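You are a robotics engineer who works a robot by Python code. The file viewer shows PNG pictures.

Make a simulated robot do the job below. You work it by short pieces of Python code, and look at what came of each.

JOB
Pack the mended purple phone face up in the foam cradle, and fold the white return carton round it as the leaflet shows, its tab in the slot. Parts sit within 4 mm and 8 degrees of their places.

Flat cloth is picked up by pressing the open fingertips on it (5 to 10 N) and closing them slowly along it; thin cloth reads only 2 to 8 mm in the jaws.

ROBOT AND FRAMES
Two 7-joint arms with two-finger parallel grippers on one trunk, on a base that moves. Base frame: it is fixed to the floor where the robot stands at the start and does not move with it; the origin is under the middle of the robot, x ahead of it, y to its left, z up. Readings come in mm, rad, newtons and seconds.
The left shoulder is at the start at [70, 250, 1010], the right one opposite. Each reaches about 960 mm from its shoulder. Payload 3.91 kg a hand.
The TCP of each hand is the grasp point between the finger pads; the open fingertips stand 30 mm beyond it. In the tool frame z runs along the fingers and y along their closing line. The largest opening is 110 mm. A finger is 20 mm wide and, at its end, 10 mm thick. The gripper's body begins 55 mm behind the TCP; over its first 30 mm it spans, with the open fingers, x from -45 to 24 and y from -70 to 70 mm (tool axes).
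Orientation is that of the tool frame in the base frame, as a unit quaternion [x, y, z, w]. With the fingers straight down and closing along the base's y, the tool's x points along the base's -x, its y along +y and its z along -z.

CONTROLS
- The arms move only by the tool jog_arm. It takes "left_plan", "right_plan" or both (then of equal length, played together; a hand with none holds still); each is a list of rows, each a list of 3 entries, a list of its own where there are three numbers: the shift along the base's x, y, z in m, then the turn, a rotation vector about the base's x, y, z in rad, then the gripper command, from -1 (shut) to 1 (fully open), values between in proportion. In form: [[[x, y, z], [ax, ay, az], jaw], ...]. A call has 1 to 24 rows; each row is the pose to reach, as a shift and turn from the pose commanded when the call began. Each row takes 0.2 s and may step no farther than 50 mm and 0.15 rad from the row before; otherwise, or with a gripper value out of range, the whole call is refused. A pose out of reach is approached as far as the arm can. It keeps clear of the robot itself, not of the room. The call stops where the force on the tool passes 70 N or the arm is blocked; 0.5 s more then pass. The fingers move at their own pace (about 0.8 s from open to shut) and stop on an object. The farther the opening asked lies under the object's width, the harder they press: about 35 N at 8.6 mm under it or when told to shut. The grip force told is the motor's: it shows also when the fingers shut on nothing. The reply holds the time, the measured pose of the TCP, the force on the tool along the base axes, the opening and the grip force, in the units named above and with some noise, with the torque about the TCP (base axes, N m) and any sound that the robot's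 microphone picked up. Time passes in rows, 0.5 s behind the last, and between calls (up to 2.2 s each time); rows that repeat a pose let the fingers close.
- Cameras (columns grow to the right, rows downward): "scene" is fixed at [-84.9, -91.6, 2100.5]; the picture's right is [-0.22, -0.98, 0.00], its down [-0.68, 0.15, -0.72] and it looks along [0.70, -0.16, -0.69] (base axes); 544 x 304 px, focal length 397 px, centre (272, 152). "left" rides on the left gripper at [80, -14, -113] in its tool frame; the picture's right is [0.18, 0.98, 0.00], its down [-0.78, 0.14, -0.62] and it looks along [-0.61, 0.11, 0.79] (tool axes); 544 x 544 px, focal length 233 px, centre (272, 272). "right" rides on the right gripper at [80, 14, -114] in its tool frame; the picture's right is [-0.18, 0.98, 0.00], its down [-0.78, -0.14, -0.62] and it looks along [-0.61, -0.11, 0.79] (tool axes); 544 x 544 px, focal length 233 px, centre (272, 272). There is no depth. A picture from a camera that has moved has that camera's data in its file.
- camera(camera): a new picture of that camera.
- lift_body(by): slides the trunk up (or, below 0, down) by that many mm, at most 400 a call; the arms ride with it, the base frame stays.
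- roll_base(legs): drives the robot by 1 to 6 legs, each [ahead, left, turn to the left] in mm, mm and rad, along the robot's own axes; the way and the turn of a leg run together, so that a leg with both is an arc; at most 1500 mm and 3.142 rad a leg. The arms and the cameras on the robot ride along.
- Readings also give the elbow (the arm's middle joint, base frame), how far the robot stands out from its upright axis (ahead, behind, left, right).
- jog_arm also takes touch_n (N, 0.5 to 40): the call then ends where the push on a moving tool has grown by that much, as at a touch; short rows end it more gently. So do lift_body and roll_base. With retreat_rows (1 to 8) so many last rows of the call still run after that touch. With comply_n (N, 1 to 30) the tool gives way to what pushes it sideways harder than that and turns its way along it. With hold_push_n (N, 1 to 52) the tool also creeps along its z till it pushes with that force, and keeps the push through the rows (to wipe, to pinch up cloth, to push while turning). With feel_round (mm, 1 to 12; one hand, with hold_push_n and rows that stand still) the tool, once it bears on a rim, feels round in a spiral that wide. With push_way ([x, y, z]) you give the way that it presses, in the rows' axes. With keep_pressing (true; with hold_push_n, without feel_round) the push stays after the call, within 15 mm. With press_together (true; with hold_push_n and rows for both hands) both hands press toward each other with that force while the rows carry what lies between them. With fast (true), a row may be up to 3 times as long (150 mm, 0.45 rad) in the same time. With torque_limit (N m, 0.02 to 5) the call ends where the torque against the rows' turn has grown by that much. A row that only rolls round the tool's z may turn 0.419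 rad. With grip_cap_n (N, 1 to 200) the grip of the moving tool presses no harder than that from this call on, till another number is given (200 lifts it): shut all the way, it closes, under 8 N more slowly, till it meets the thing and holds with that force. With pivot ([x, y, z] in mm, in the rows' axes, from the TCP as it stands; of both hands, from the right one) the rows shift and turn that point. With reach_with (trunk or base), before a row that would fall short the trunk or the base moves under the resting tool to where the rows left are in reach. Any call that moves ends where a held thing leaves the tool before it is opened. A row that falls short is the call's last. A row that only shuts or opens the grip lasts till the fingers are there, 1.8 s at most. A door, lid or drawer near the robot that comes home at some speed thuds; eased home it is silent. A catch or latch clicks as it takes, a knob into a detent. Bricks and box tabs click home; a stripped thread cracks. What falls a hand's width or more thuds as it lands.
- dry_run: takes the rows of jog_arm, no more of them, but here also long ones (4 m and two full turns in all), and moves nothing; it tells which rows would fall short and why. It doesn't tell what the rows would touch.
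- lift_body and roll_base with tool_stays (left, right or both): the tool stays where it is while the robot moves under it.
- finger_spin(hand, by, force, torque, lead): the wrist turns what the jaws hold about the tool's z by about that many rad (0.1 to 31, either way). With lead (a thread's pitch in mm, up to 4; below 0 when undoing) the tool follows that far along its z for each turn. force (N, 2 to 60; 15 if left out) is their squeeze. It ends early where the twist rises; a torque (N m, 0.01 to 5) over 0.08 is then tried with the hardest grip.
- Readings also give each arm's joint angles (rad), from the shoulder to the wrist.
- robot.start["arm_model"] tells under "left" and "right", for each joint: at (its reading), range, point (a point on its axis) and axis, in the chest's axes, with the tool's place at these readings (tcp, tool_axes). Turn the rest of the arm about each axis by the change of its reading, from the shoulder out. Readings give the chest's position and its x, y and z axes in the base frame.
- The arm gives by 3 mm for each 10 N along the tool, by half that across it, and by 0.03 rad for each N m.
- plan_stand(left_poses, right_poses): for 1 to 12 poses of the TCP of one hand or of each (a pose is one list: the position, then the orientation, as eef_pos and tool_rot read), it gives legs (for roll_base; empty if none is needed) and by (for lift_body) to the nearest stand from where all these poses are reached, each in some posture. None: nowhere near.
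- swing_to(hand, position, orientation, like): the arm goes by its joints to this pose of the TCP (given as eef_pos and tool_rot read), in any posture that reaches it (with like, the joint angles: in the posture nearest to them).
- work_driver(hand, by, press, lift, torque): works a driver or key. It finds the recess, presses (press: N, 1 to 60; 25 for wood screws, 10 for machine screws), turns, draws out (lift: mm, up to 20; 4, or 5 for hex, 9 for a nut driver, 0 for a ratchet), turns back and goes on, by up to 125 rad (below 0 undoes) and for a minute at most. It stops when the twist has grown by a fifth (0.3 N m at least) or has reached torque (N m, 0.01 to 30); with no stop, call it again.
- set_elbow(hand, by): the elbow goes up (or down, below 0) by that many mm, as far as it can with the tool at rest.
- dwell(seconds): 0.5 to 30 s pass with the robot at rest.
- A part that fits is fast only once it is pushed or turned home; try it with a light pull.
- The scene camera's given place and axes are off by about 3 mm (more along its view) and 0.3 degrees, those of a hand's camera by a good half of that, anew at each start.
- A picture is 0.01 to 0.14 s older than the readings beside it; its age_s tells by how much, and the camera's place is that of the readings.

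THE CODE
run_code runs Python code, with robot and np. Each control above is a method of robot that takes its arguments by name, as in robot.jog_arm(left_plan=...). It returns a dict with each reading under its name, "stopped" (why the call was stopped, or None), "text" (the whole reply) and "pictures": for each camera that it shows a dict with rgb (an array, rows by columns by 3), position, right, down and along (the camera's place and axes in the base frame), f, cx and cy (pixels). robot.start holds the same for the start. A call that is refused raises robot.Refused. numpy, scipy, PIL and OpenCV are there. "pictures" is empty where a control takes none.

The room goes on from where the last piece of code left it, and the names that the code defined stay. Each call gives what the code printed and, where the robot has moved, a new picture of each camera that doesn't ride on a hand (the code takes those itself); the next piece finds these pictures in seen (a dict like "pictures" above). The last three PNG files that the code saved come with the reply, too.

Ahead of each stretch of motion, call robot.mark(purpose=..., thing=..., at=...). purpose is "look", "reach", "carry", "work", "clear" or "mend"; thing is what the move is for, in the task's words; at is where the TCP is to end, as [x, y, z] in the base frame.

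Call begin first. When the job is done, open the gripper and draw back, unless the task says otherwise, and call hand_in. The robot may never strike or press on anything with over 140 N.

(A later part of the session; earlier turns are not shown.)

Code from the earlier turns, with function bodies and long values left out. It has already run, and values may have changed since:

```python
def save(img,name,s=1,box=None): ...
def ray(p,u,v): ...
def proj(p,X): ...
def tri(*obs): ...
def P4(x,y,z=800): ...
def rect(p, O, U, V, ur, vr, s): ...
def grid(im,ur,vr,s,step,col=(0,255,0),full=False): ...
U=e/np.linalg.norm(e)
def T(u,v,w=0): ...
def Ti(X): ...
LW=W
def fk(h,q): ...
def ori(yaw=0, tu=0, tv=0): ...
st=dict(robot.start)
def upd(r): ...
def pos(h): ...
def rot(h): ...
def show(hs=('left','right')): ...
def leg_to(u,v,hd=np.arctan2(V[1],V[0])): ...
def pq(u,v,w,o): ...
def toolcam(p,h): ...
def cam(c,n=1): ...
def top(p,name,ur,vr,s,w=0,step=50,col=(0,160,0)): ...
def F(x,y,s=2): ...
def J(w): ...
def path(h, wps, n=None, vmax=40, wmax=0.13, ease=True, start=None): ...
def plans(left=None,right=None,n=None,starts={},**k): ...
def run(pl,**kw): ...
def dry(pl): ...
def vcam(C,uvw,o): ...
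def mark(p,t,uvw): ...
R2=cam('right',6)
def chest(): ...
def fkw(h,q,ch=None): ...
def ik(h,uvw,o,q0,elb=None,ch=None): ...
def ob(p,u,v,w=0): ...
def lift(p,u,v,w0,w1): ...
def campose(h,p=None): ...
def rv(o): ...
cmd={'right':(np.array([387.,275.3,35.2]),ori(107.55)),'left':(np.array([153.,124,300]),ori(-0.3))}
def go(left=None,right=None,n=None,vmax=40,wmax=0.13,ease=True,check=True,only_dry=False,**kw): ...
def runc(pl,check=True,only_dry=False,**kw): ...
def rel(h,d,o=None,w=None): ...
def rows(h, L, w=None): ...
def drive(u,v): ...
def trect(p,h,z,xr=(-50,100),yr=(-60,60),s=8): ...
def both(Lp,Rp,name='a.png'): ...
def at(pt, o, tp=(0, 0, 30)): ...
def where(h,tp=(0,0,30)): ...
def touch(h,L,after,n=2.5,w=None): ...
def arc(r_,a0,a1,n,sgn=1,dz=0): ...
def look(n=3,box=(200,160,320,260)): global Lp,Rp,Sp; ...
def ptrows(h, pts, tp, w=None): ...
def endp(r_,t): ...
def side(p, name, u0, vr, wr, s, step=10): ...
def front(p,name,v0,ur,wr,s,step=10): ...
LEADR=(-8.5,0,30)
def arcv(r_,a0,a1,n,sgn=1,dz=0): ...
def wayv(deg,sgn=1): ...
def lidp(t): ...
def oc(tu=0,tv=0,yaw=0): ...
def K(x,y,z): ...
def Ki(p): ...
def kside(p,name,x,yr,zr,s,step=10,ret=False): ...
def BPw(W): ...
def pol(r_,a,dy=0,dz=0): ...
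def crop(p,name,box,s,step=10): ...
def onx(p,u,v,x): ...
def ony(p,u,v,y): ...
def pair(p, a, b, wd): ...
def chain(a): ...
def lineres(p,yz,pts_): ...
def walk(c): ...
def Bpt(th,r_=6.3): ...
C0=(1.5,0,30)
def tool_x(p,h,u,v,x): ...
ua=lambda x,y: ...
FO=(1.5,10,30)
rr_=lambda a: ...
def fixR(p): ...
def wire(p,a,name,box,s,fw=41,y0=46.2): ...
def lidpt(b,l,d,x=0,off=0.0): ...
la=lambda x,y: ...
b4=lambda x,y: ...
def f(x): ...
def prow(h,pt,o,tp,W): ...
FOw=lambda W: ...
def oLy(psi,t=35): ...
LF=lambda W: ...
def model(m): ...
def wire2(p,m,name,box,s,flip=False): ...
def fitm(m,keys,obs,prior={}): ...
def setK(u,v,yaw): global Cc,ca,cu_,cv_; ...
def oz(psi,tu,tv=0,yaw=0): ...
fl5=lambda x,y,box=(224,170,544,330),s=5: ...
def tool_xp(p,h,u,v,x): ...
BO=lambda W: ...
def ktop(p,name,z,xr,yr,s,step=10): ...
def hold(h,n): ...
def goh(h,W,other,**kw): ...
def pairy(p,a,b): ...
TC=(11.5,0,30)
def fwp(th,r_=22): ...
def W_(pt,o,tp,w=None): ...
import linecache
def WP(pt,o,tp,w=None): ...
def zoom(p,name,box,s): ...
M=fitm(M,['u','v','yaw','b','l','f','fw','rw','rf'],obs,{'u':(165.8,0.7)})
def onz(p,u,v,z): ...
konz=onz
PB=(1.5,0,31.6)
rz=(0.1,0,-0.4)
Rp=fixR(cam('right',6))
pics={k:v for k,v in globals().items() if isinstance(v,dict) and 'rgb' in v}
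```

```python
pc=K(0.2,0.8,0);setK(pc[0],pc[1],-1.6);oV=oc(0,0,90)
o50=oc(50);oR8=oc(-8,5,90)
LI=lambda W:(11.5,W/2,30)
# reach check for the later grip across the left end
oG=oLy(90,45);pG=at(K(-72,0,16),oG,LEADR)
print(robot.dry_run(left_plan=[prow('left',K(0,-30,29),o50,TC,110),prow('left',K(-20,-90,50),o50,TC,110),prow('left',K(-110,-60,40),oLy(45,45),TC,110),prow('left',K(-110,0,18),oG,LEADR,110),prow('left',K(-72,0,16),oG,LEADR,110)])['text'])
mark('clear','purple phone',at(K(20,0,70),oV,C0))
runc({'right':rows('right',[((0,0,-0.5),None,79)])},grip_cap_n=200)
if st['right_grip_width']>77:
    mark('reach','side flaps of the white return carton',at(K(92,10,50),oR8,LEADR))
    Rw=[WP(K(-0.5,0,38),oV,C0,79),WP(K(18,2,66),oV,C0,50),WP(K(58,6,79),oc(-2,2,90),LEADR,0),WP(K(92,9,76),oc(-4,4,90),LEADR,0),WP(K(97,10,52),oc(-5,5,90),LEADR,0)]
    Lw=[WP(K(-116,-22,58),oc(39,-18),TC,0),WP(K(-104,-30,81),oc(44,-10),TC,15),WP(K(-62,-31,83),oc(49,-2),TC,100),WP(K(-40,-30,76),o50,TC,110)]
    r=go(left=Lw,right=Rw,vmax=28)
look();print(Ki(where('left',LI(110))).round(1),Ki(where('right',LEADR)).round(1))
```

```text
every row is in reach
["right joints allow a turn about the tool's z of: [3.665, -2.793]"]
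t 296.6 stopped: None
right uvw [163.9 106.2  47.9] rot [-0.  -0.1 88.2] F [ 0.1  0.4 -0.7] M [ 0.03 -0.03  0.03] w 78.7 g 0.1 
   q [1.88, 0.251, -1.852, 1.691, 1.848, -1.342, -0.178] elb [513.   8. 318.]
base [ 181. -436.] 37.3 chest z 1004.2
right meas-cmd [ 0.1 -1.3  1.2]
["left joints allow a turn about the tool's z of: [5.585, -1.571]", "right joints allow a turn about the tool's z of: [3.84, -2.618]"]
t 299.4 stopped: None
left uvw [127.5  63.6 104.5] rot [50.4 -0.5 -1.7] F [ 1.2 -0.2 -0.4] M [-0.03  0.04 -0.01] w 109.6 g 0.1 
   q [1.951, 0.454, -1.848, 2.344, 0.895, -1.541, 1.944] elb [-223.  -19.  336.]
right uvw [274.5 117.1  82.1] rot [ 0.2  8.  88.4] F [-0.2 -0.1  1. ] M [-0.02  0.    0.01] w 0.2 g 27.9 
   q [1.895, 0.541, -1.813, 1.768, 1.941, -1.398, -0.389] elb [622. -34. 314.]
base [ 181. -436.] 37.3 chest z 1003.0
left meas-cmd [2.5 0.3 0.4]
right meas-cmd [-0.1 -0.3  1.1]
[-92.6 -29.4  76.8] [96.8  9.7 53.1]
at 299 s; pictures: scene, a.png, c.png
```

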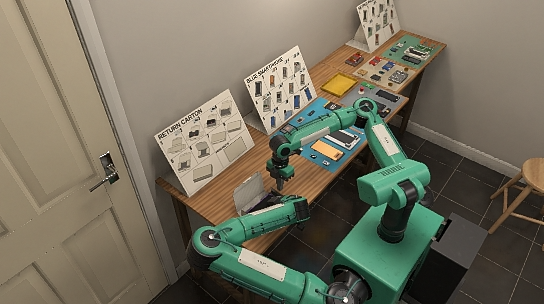

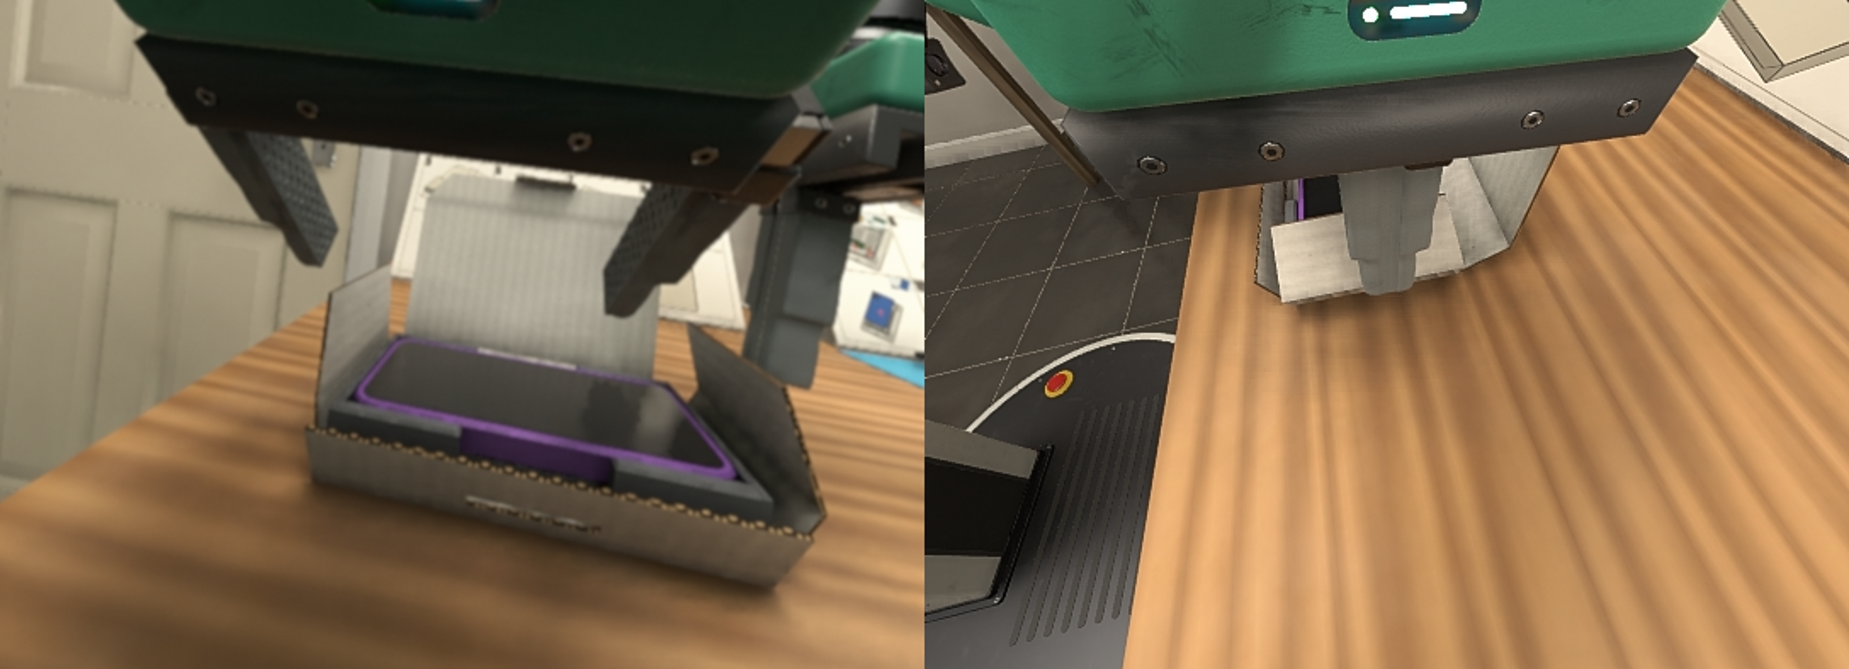

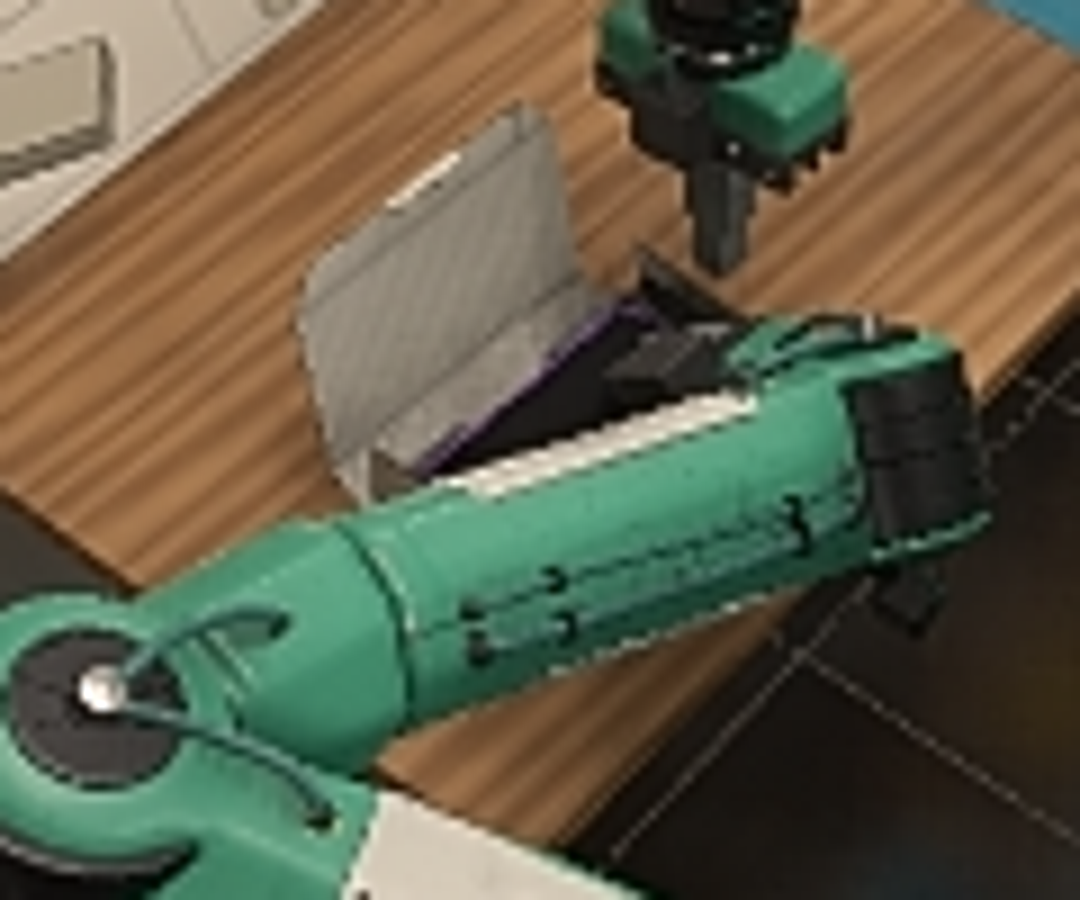

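```python
Lp=cam('left',10);Rp=fixR(cam('right',6));Sp=cam('scene',10)
zoom(Lp,'a.png',(40,30,380,250),5)
ktop(Lp,'b.png',26,(-100,110),(-70,80),7)
zoom(Rp,'c.png',(160,200,370,310),7)
```

```text
at 299 s; pictures: a.png, b.png, c.png
```

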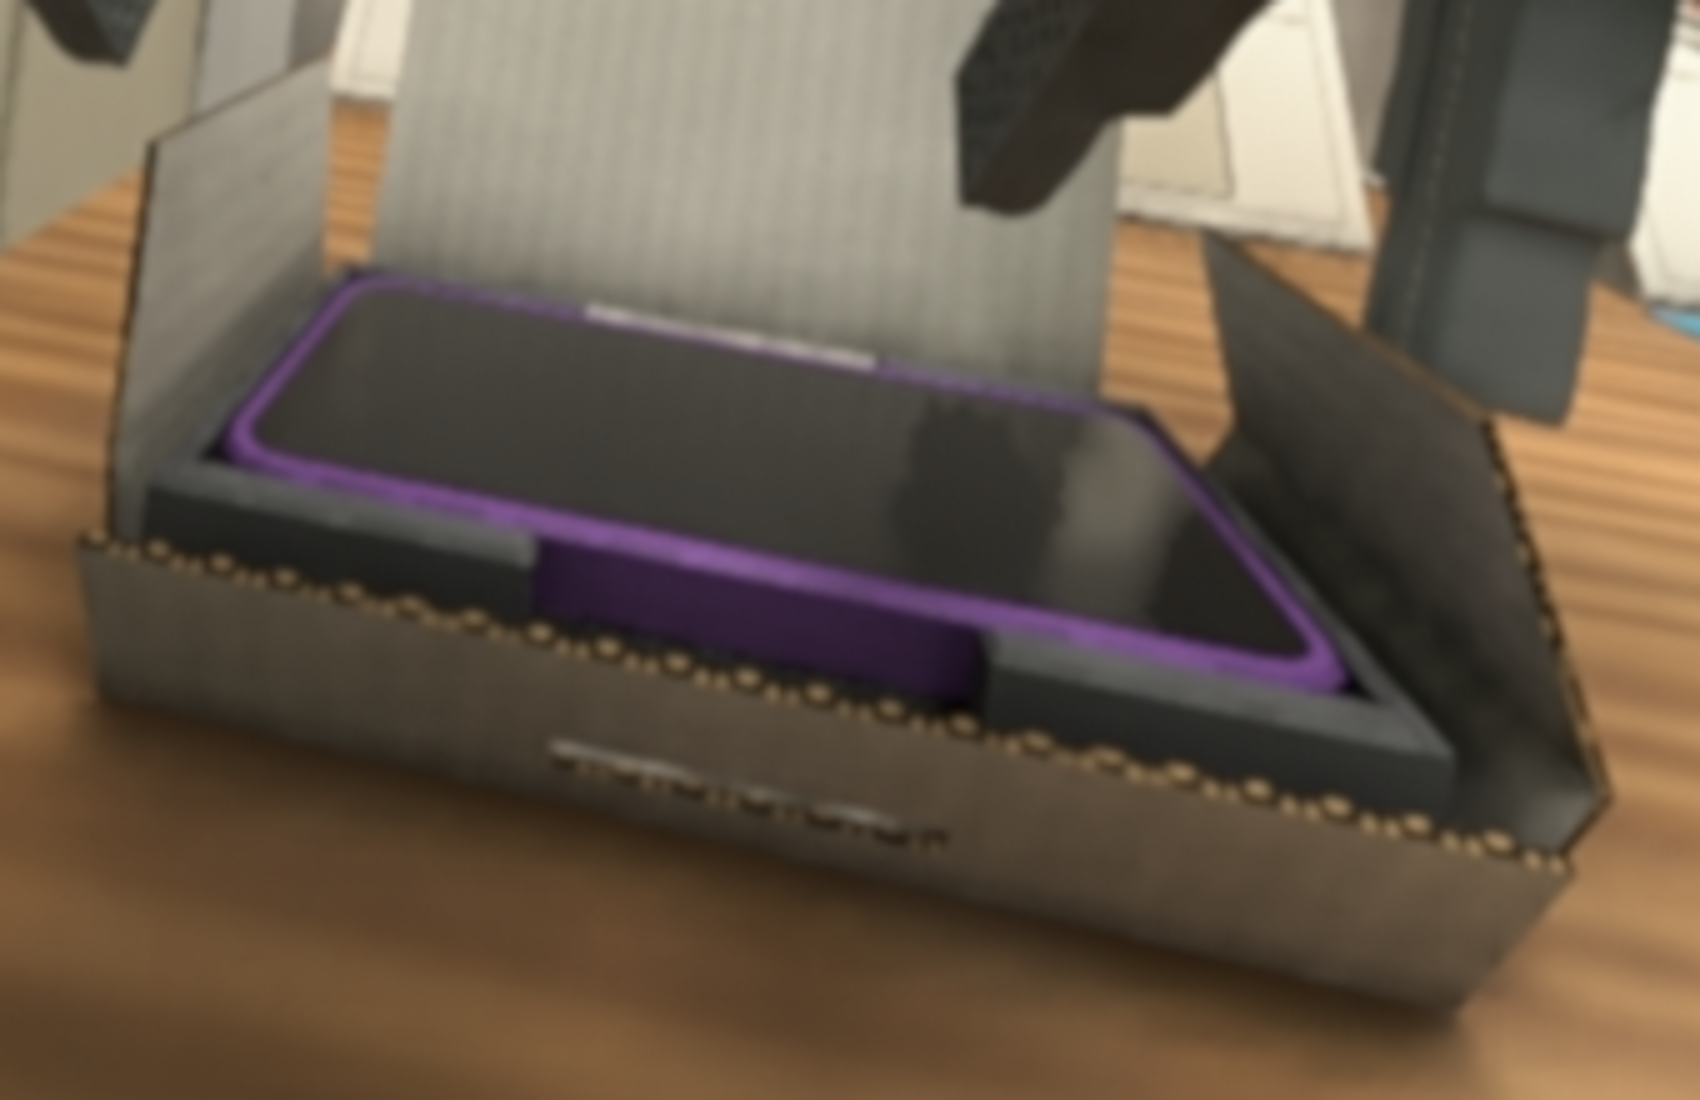

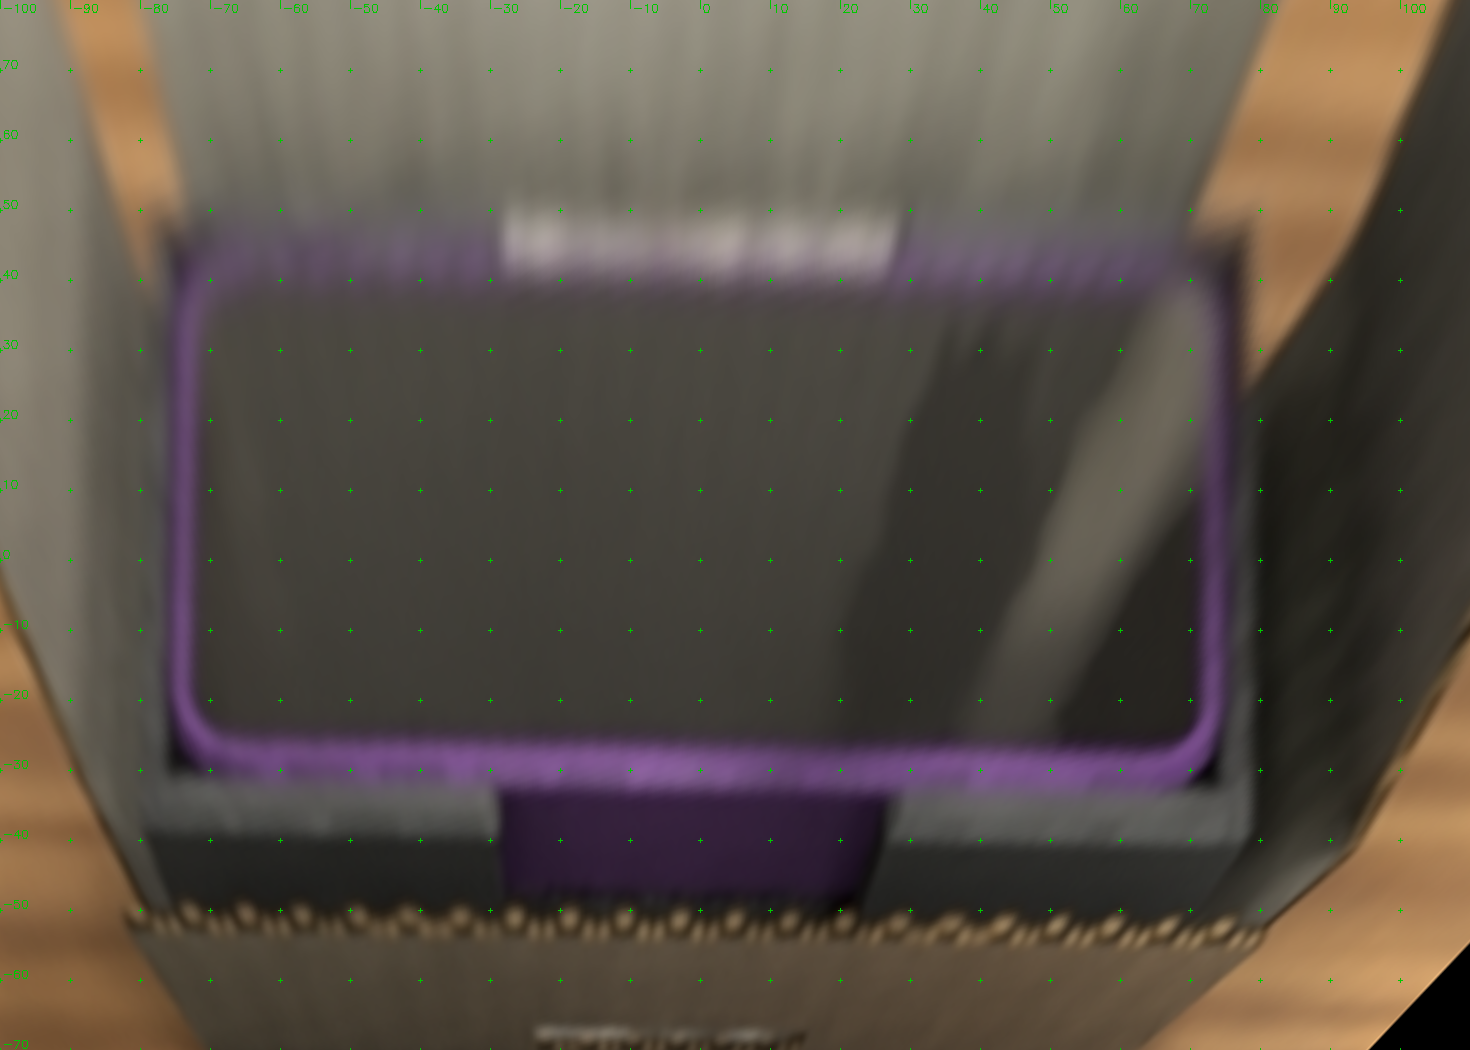

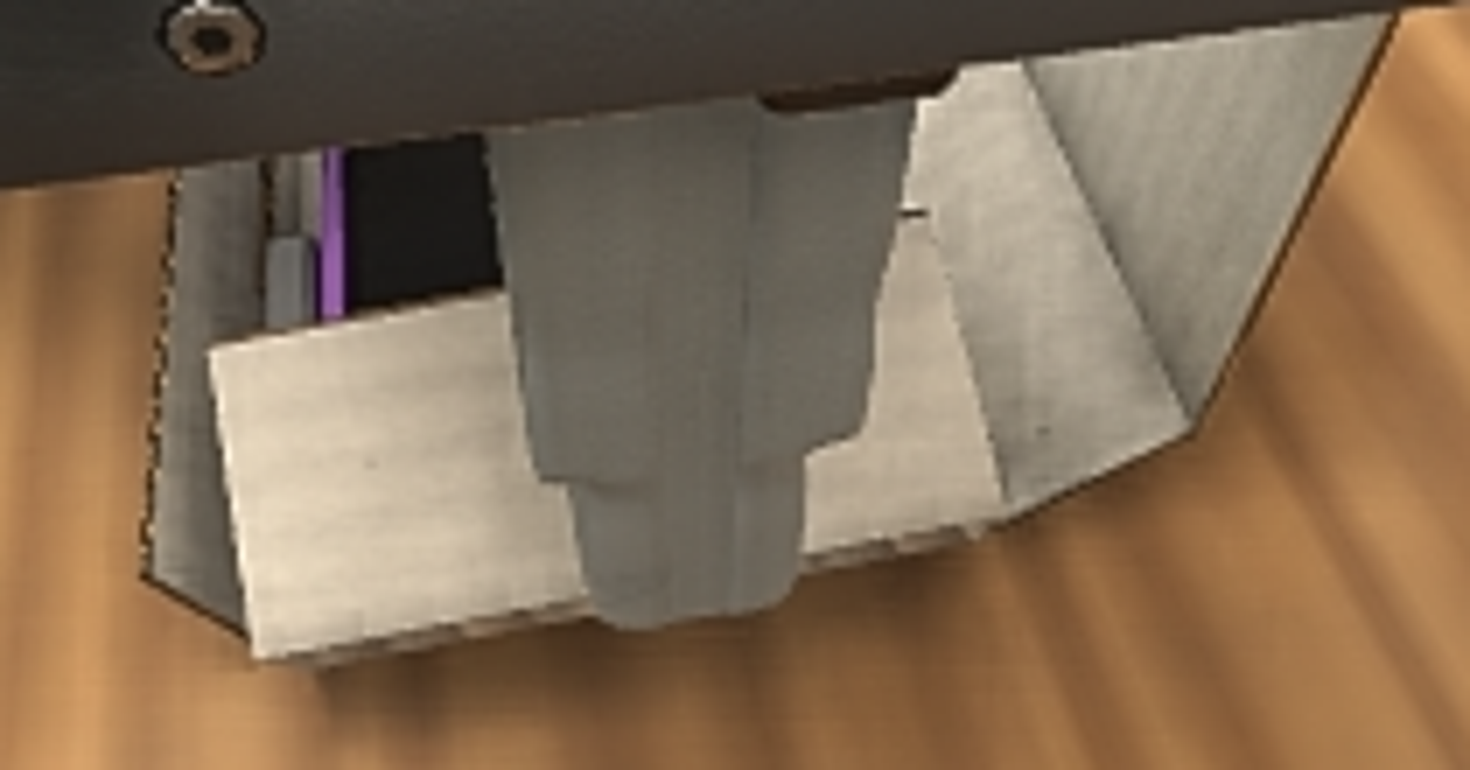

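```python
zr=lambda x,y:(370-x/7,310-y/7);zl=lambda x,y:(380-x/5,250-y/5)
obsR=[(Rp,k,zr(*q_)) for k,q_ in[('WfR',(253,660)),('WbR',(1008,518)),('HR',(1195,432)),('F1R',(145,575)),(('TfR','TbR'),(400,312)),(('F1L','F1R'),(174,170)),(('HR','HL'),(1022,62)),(('HR','CR'),(1400,15))]]
obsL=[(Lp,k,zl(*q_)) for k,q_ in[('F0L',(100,692)),('F0R',(1457,1005)),('F1L',(80,538)),('F1R',(1574,866)),('WfR',(1608,797)),(('TfR','TbR'),(1350,330)),(('TfL','TbL'),(240,102))]]
MR=fitm(M,['u','v','yaw','b','l','fw','rw','rf'],obsR)
ML=fitm(M,['u','v','yaw','fw','rw','rf','lf'],obsL)
print('R rail',[konz(Rp,*zr(*q_),25.5).round(1) for q_ in[(268,240),(266,330),(312,238)]],'carton',Ki([MR['u'],MR['v'],0]).round(1))
print('L cradle',pair(Lp,zl(148,485),zl(1454,757),158),'F1',pair(Lp,zl(80,538),zl(1574,866),163.6),'F0',pair(Lp,zl(100,695),zl(1457,1008),163.6))
```

```text
{'u': 167.8, 'v': 112.2, 'yaw': -2.4, 'b': 28.6, 'l': 79.5, 'f': 89.1, 't': 87.0, 'fw': 67.9, 'rw': 61.9, 'rf': 67.3, 'lw': 81.2, 'lf': 89.2} [ 0.3 -0.3 -0.   0.3 -0.1  0.1  0.2  0.  -0.   0.3 -0.2  0. ]
{'u': 165.8, 'v': 111.8, 'yaw': -2.2, 'b': 43.3, 'l': 79.5, 'f': 89.1, 't': 87.0, 'fw': 65.7, 'rw': 63.9, 'rf': 66.3, 'lw': 81.2, 'lf': 86.8} [ 1.8  2.3 -1.4  1.4  2.7  1.4 -2.5  1.4 -1.1  1.5  0.  -0. ]
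R rail [array([ 27.1, -39.9,  25.5]), array([ 44.4, -40.2,  25.5]), array([ 28.4, -33.5,  25.5])] carton [1.5 4.4 0. ]
L cradle (array([-79.5, -38.8,  26.2]), array([ 78.5, -39.2,  25.6])) F1 (array([-81.9, -51.9,  26.3]), array([ 81.7, -52.6,  25.2])) F0 (array([-81.7, -40.4,  -1.2]), array([ 81.9, -40.9,  -1.9]))
at 299 s; pictures: none, as the robot has not moved
```

```python
setK(167.0,112.0,-2.1);oV=oc(0,0,90);o50=oc(50);M=dict(MR,u=167,v=112,yaw=-2.1,f=82)
RP=[(89,9,50.5,-5,4),(80,10,49.5,-6,2),(71,10,47,-7,0),(63,10,42,-8,-2),(58,10,35.5,-8,-4),(56.5,10,31,-8,-4)]+[(56.5,10,30,-8,-4)]*3
LP=[(-94,69),(-93,58),(-87,55.5),(-80,55),(-72,53),(-65,48),(-60,41),(-57.5,33.5),(-57,29)]
Rr=[prow('right',K(x,y,z),oc(tu,tv,90),LEADR,0) for x,y,z,tu,tv in RP]
Lr=[prow('left',K(x,-29,z),o50,LI(110),110) for x,z in LP]
mark('work','side walls and flaps of the white return carton',at(K(-55,-29,29),o50,LI(110)))
r=runc({'left':Lr,'right':Rr})
look();print(Ki(where('left',LI(110))).round(1),Ki(where('left',LI(-110))).round(1),Ki(where('right',LEADR)).round(1))
```

```text
["left joints allow a turn about the tool's z of: [3.491, -1.745]", "right joints allow a turn about the tool's z of: [3.665, -2.618]"]
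t 301.5 stopped: None
left uvw [164.6  67.9  57.5] rot [50.6 -0.7 -2.1] F [-0.1 -0.1  1. ] M [0.01 0.09 0.01] w 109.6 g 0.1 
   q [1.855, 0.332, -1.899, 2.271, 0.796, -1.56, 2.012] elb [-177.    8.  304.]
right uvw [230.4 123.2  61.2] rot [-9.3  3.3 87.1] F [0.7 0.4 3.5] M [0.07 0.01 0.02] w 0.2 g 26.7 
   q [1.873, 0.347, -1.847, 1.627, 1.955, -1.501, -0.332] elb [552.  -0. 314.]
base [ 181. -436.] 37.3 chest z 1002.7
left meas-cmd [1.2 0.4 0.4]
right meas-cmd [-0.  -0.6  1. ]
[-55.9 -28.2  29.8] [ 54.1 -28.3  29.3] [56.5  9.4 31. ]
at 302 s; pictures: scene, a.png, c.png
```

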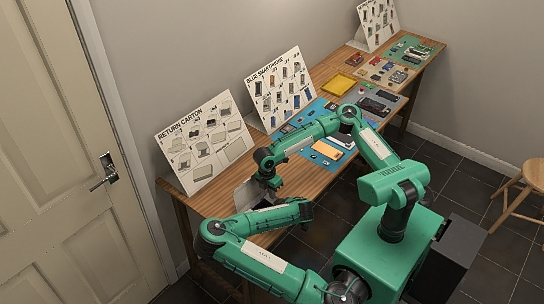

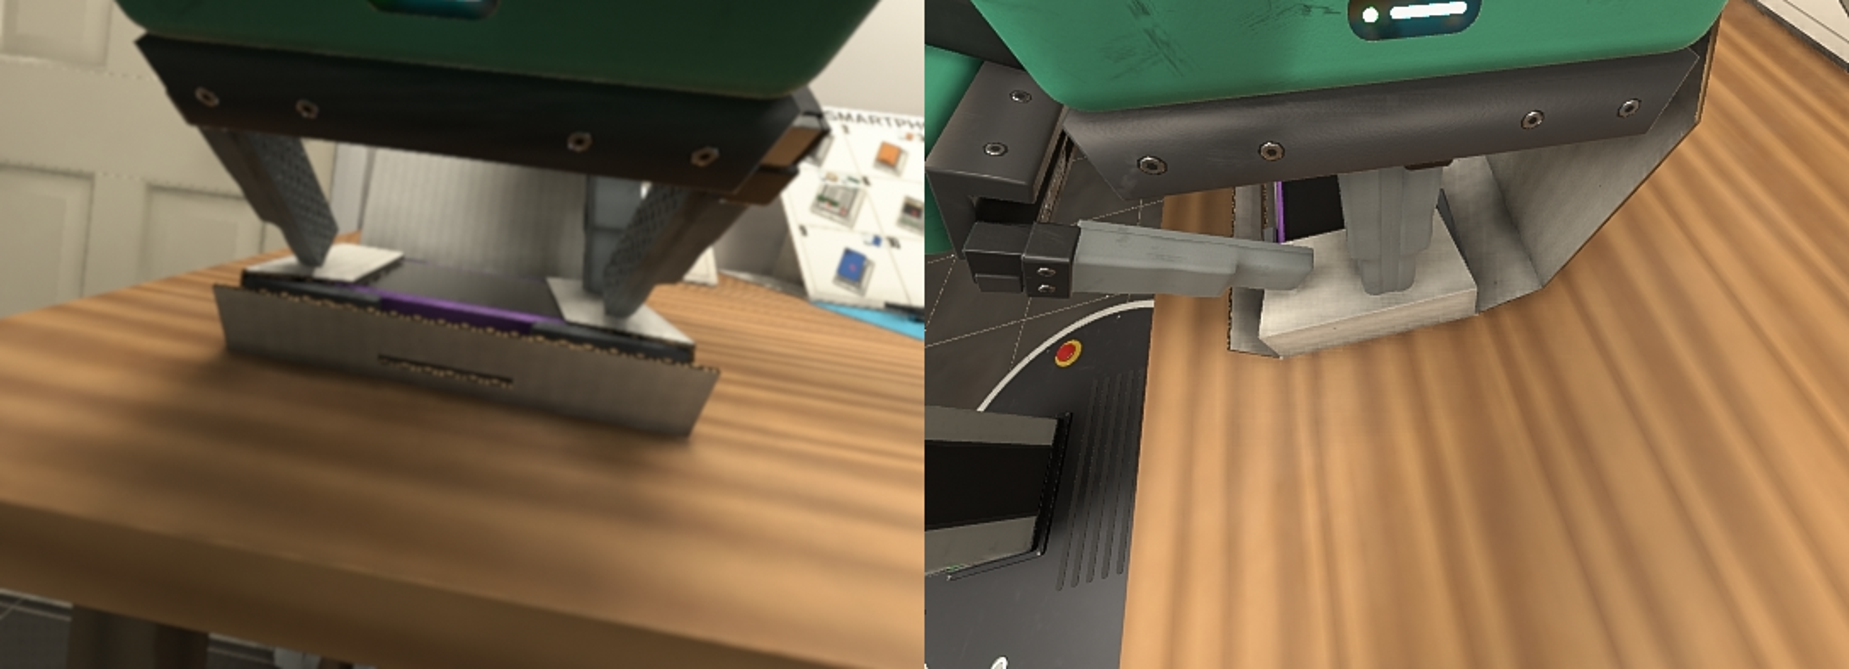

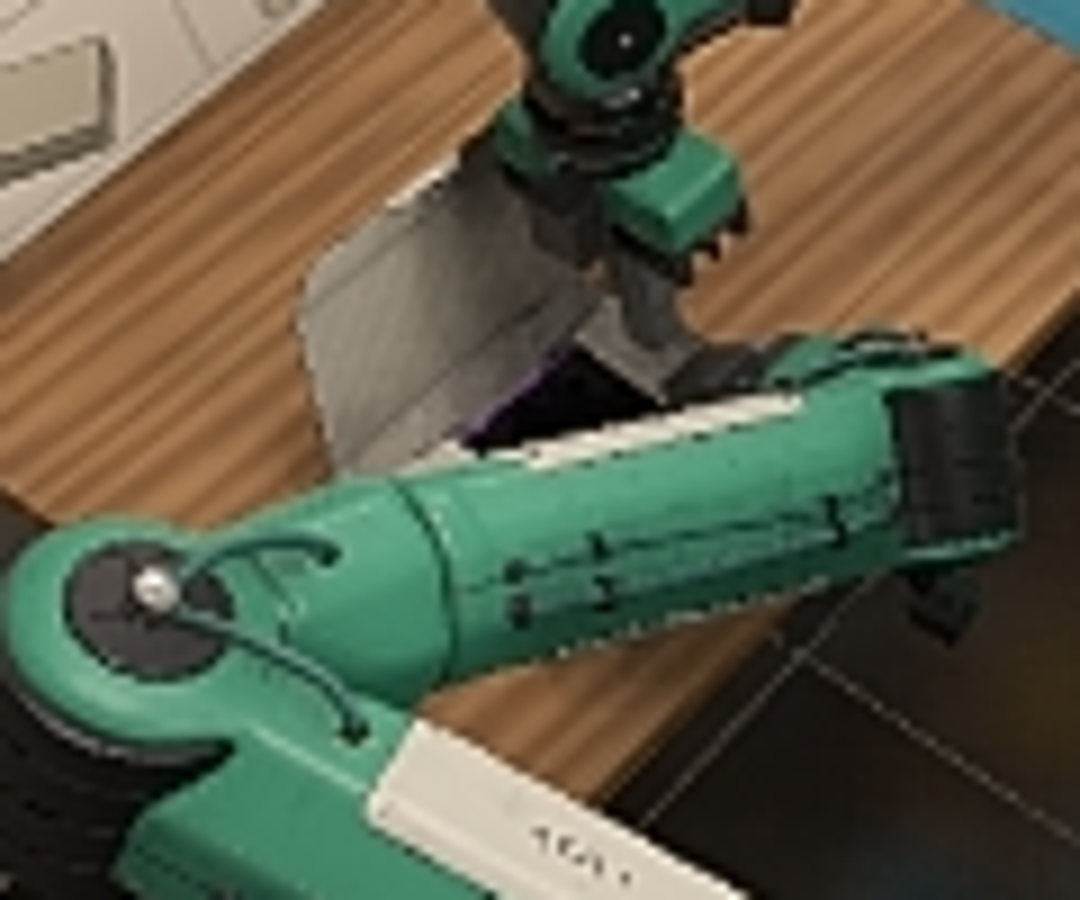

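```python
Rp=fixR(cam('right',6))
print('walls',pair(Lp,la(243,272),la(694,346),160),pair(Lp,la(227,346),la(689,434),163.6))
print(ony(Lp,*la(243,272),-44.5).round(1),ony(Lp,*la(694,346),-44.5).round(1))
obs=[(Rp,k,ua(*q_)) for k,q_ in[('WfR',(1263,338)),('WbR',(1475,289)),('HR',(1544,288)),('CR',(1699,121)),('F1R',(1230,350)),('F0R',(1280,356)),('B0R',(1479,311))]]
M=fitm(dict(M,rw=92,rf=0,lw=92,lf=0),['u','v','yaw','b','l','fw','rw'],obs)
def lidp(b,l,d,x=5,off=0.8):
    b,l=np.radians([b,l]);return K(x,46.2+31*np.cos(b)+d*np.cos(l)+off*np.sin(l),1.2+31*np.sin(b)+d*np.sin(l)-off*np.cos(l))
o15=oc(-15,0,90)
print(Ki(lidp(M['b'],M['l'],84)).round(1),Ki(lidp(M['b'],M['l'],115.5)).round(1))
mark('reach','lid of the white return carton',at(lidp(M['b'],M['l'],84),o15,FO))
Rw=[WP(K(66,0,62),oc(-6,-2,90),FO,0),WP(K(52,18,122),oc(-5,0,90),FO,0),WP(K(32,62,148),oc(-9,0,90),FO,0),WP(K(12,104,143),oc(-14,0,90),FO,0),WP(K(5,104,118),o15,FO,0),WP(lidp(M['b'],M['l'],84,5,7),o15,FO,0)]
pl=plans(right=Rw,starts=cmd,vmax=34);pl['left']=rows('left',[(0,0,-1.8)]*len(pl['right']));r=runc(pl)
look();print(Ki(where('right',FO)).round(1))
```

```text
walls (array([-80.9, -45.1,  28.3]), array([ 79.1, -45.1,  28.4])) (array([-82.8, -46.6,   0.5]), array([ 80.8, -46.9,   0. ]))
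[-81.3 -44.5  28.1] [ 79.4 -44.5  28.2]
{'u': 166.7, 'v': 111.9, 'yaw': -2.3, 'b': 27.7, 'l': 79.8, 'f': 82.0, 't': 87.0, 'fw': 68.0, 'rw': 92.0, 'rf': 0.0, 'lw': 92.0, 'lf': 0.0} [ 2.3 -0.  -2.2  0.8 -0.2  0.7 -0.  -0.1  0.3  0.8 -0.2 -0.9  0.1 -0.6]
[ 5.  89.3 98.2] [  5.   94.9 129.2]
["left joints allow a turn about the tool's z of: [3.491, -1.745]", "right joints allow a turn about the tool's z of: [3.84, -2.443]"]
t 304.3 stopped: None
right uvw [175.8 223.1 123.7] rot [-11.8  11.7  87.1] F [-0.7 -0.1  0.4] M [0.01 0.01 0.  ] w 0.2 g 27.5 
   q [1.838, 0.091, -1.772, 1.012, 2.096, -1.724, -0.627] elb [449.  19. 304.]
left uvw [164.8  66.4  57.8] rot [50.6 -1.  -2.1] F [-0.2 -0.7  4.4] M [ 0.1  -0.02  0.  ] w 109.6 g 0.0 
   q [1.852, 0.332, -1.899, 2.274, 0.791, -1.562, 2.018] elb [-177.    9.  302.]
base [ 181. -436.] 37.3 chest z 1002.8
right meas-cmd [ 1.1 -1.5  0.3]
left meas-cmd [ 1.4 -1.1  2.5]
[ 6.3 93.9 97.3]
at 304 s; pictures: scene, a.png, c.png
```

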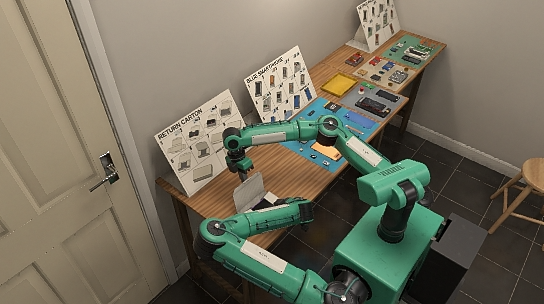

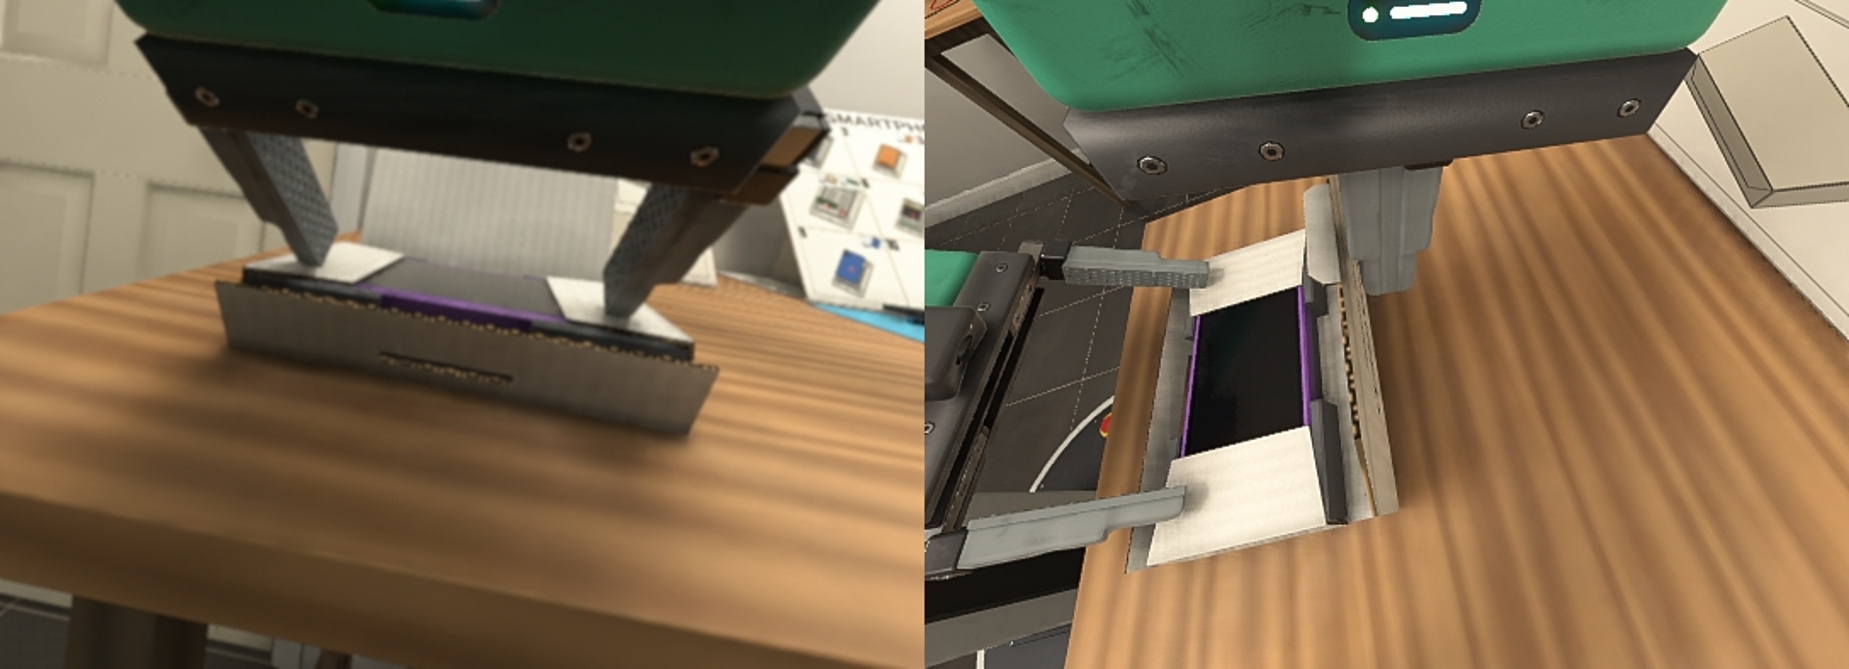

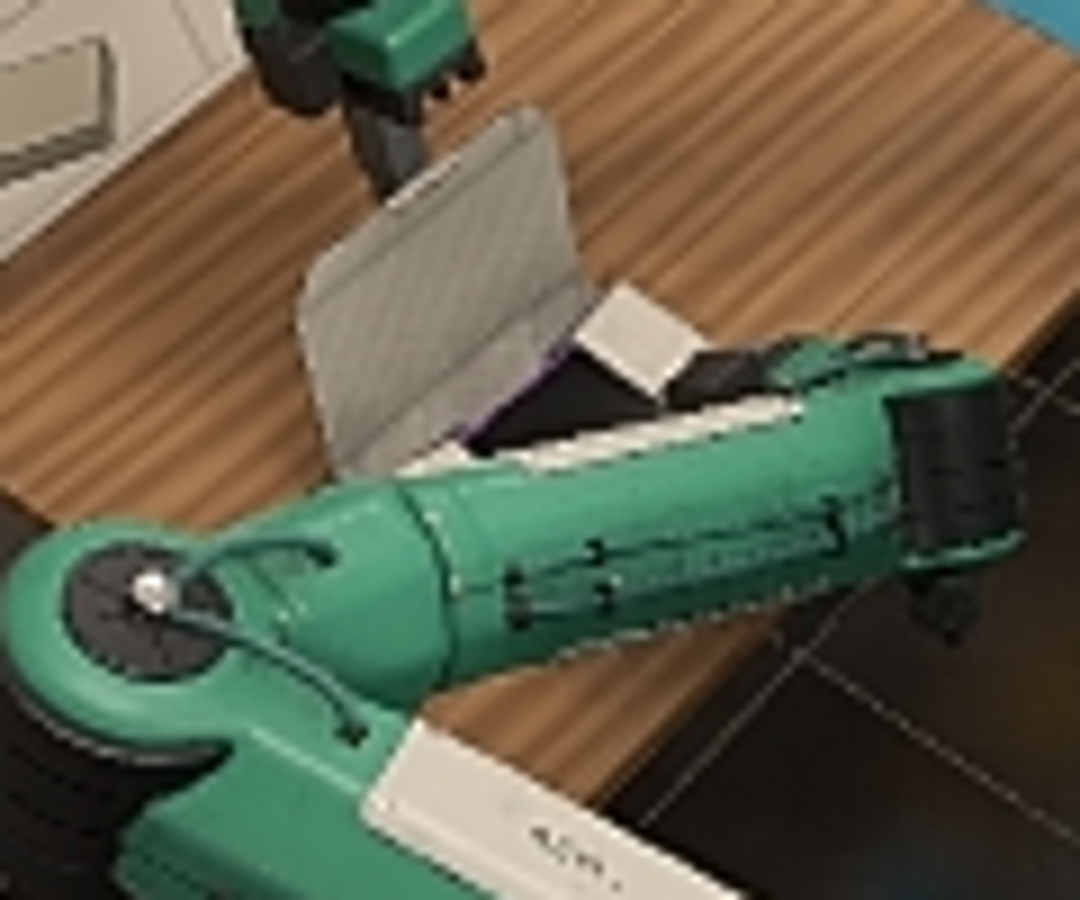

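```python
BL=[(29,83),(36,94),(45,108),(54,121),(62,132),(69,142),(74,148),(75,150)]
Rr=[prow('right',lidp(b,l,84),o15,FO,0) for b,l in BL]
mark('work','back wall and lid of the white return carton',at(lidp(75,150,84),o15,FO))
r=runc({'right':Rr,'left':hold('left',len(Rr))})
look();Rp=fixR(cam('right',6));print(Ki(where('right',FO)).round(1))
M.update(b=75,l=150,f=152);wire2(Rp,M,'b.png',(130,30,450,310),4,True)
```

```text
["left joints allow a turn about the tool's z of: [3.491, -1.745]", "right joints allow a turn about the tool's z of: [3.84, -2.793]"]
t 306.3 stopped: None
right uvw [172.3 111.6 101.2] rot [-11.5  11.7  87.1] F [ 0.   0.  -0.1] M [-0.05  0.   -0.02] w 0.2 g 27.2 
   q [1.869, 0.244, -1.761, 1.504, 2.112, -1.564, -0.33] elb [512.   9. 314.]
left uvw [164.9  66.4  57.8] rot [50.7 -0.8 -2. ] F [-0.  -0.4  4.5] M [ 0.09 -0.02 -0.04] w 109.6 g 0.1 
   q [1.852, 0.332, -1.901, 2.274, 0.789, -1.56, 2.018] elb [-177.    9.  302.]
base [ 181. -436.] 37.3 chest z 1003.1
right meas-cmd [1.8 0.4 1. ]
left meas-cmd [ 1.6 -1.1  2.5]
[  6.8 -17.6  74.8]
at 306 s; pictures: scene, a.png, c.png, b.png
```

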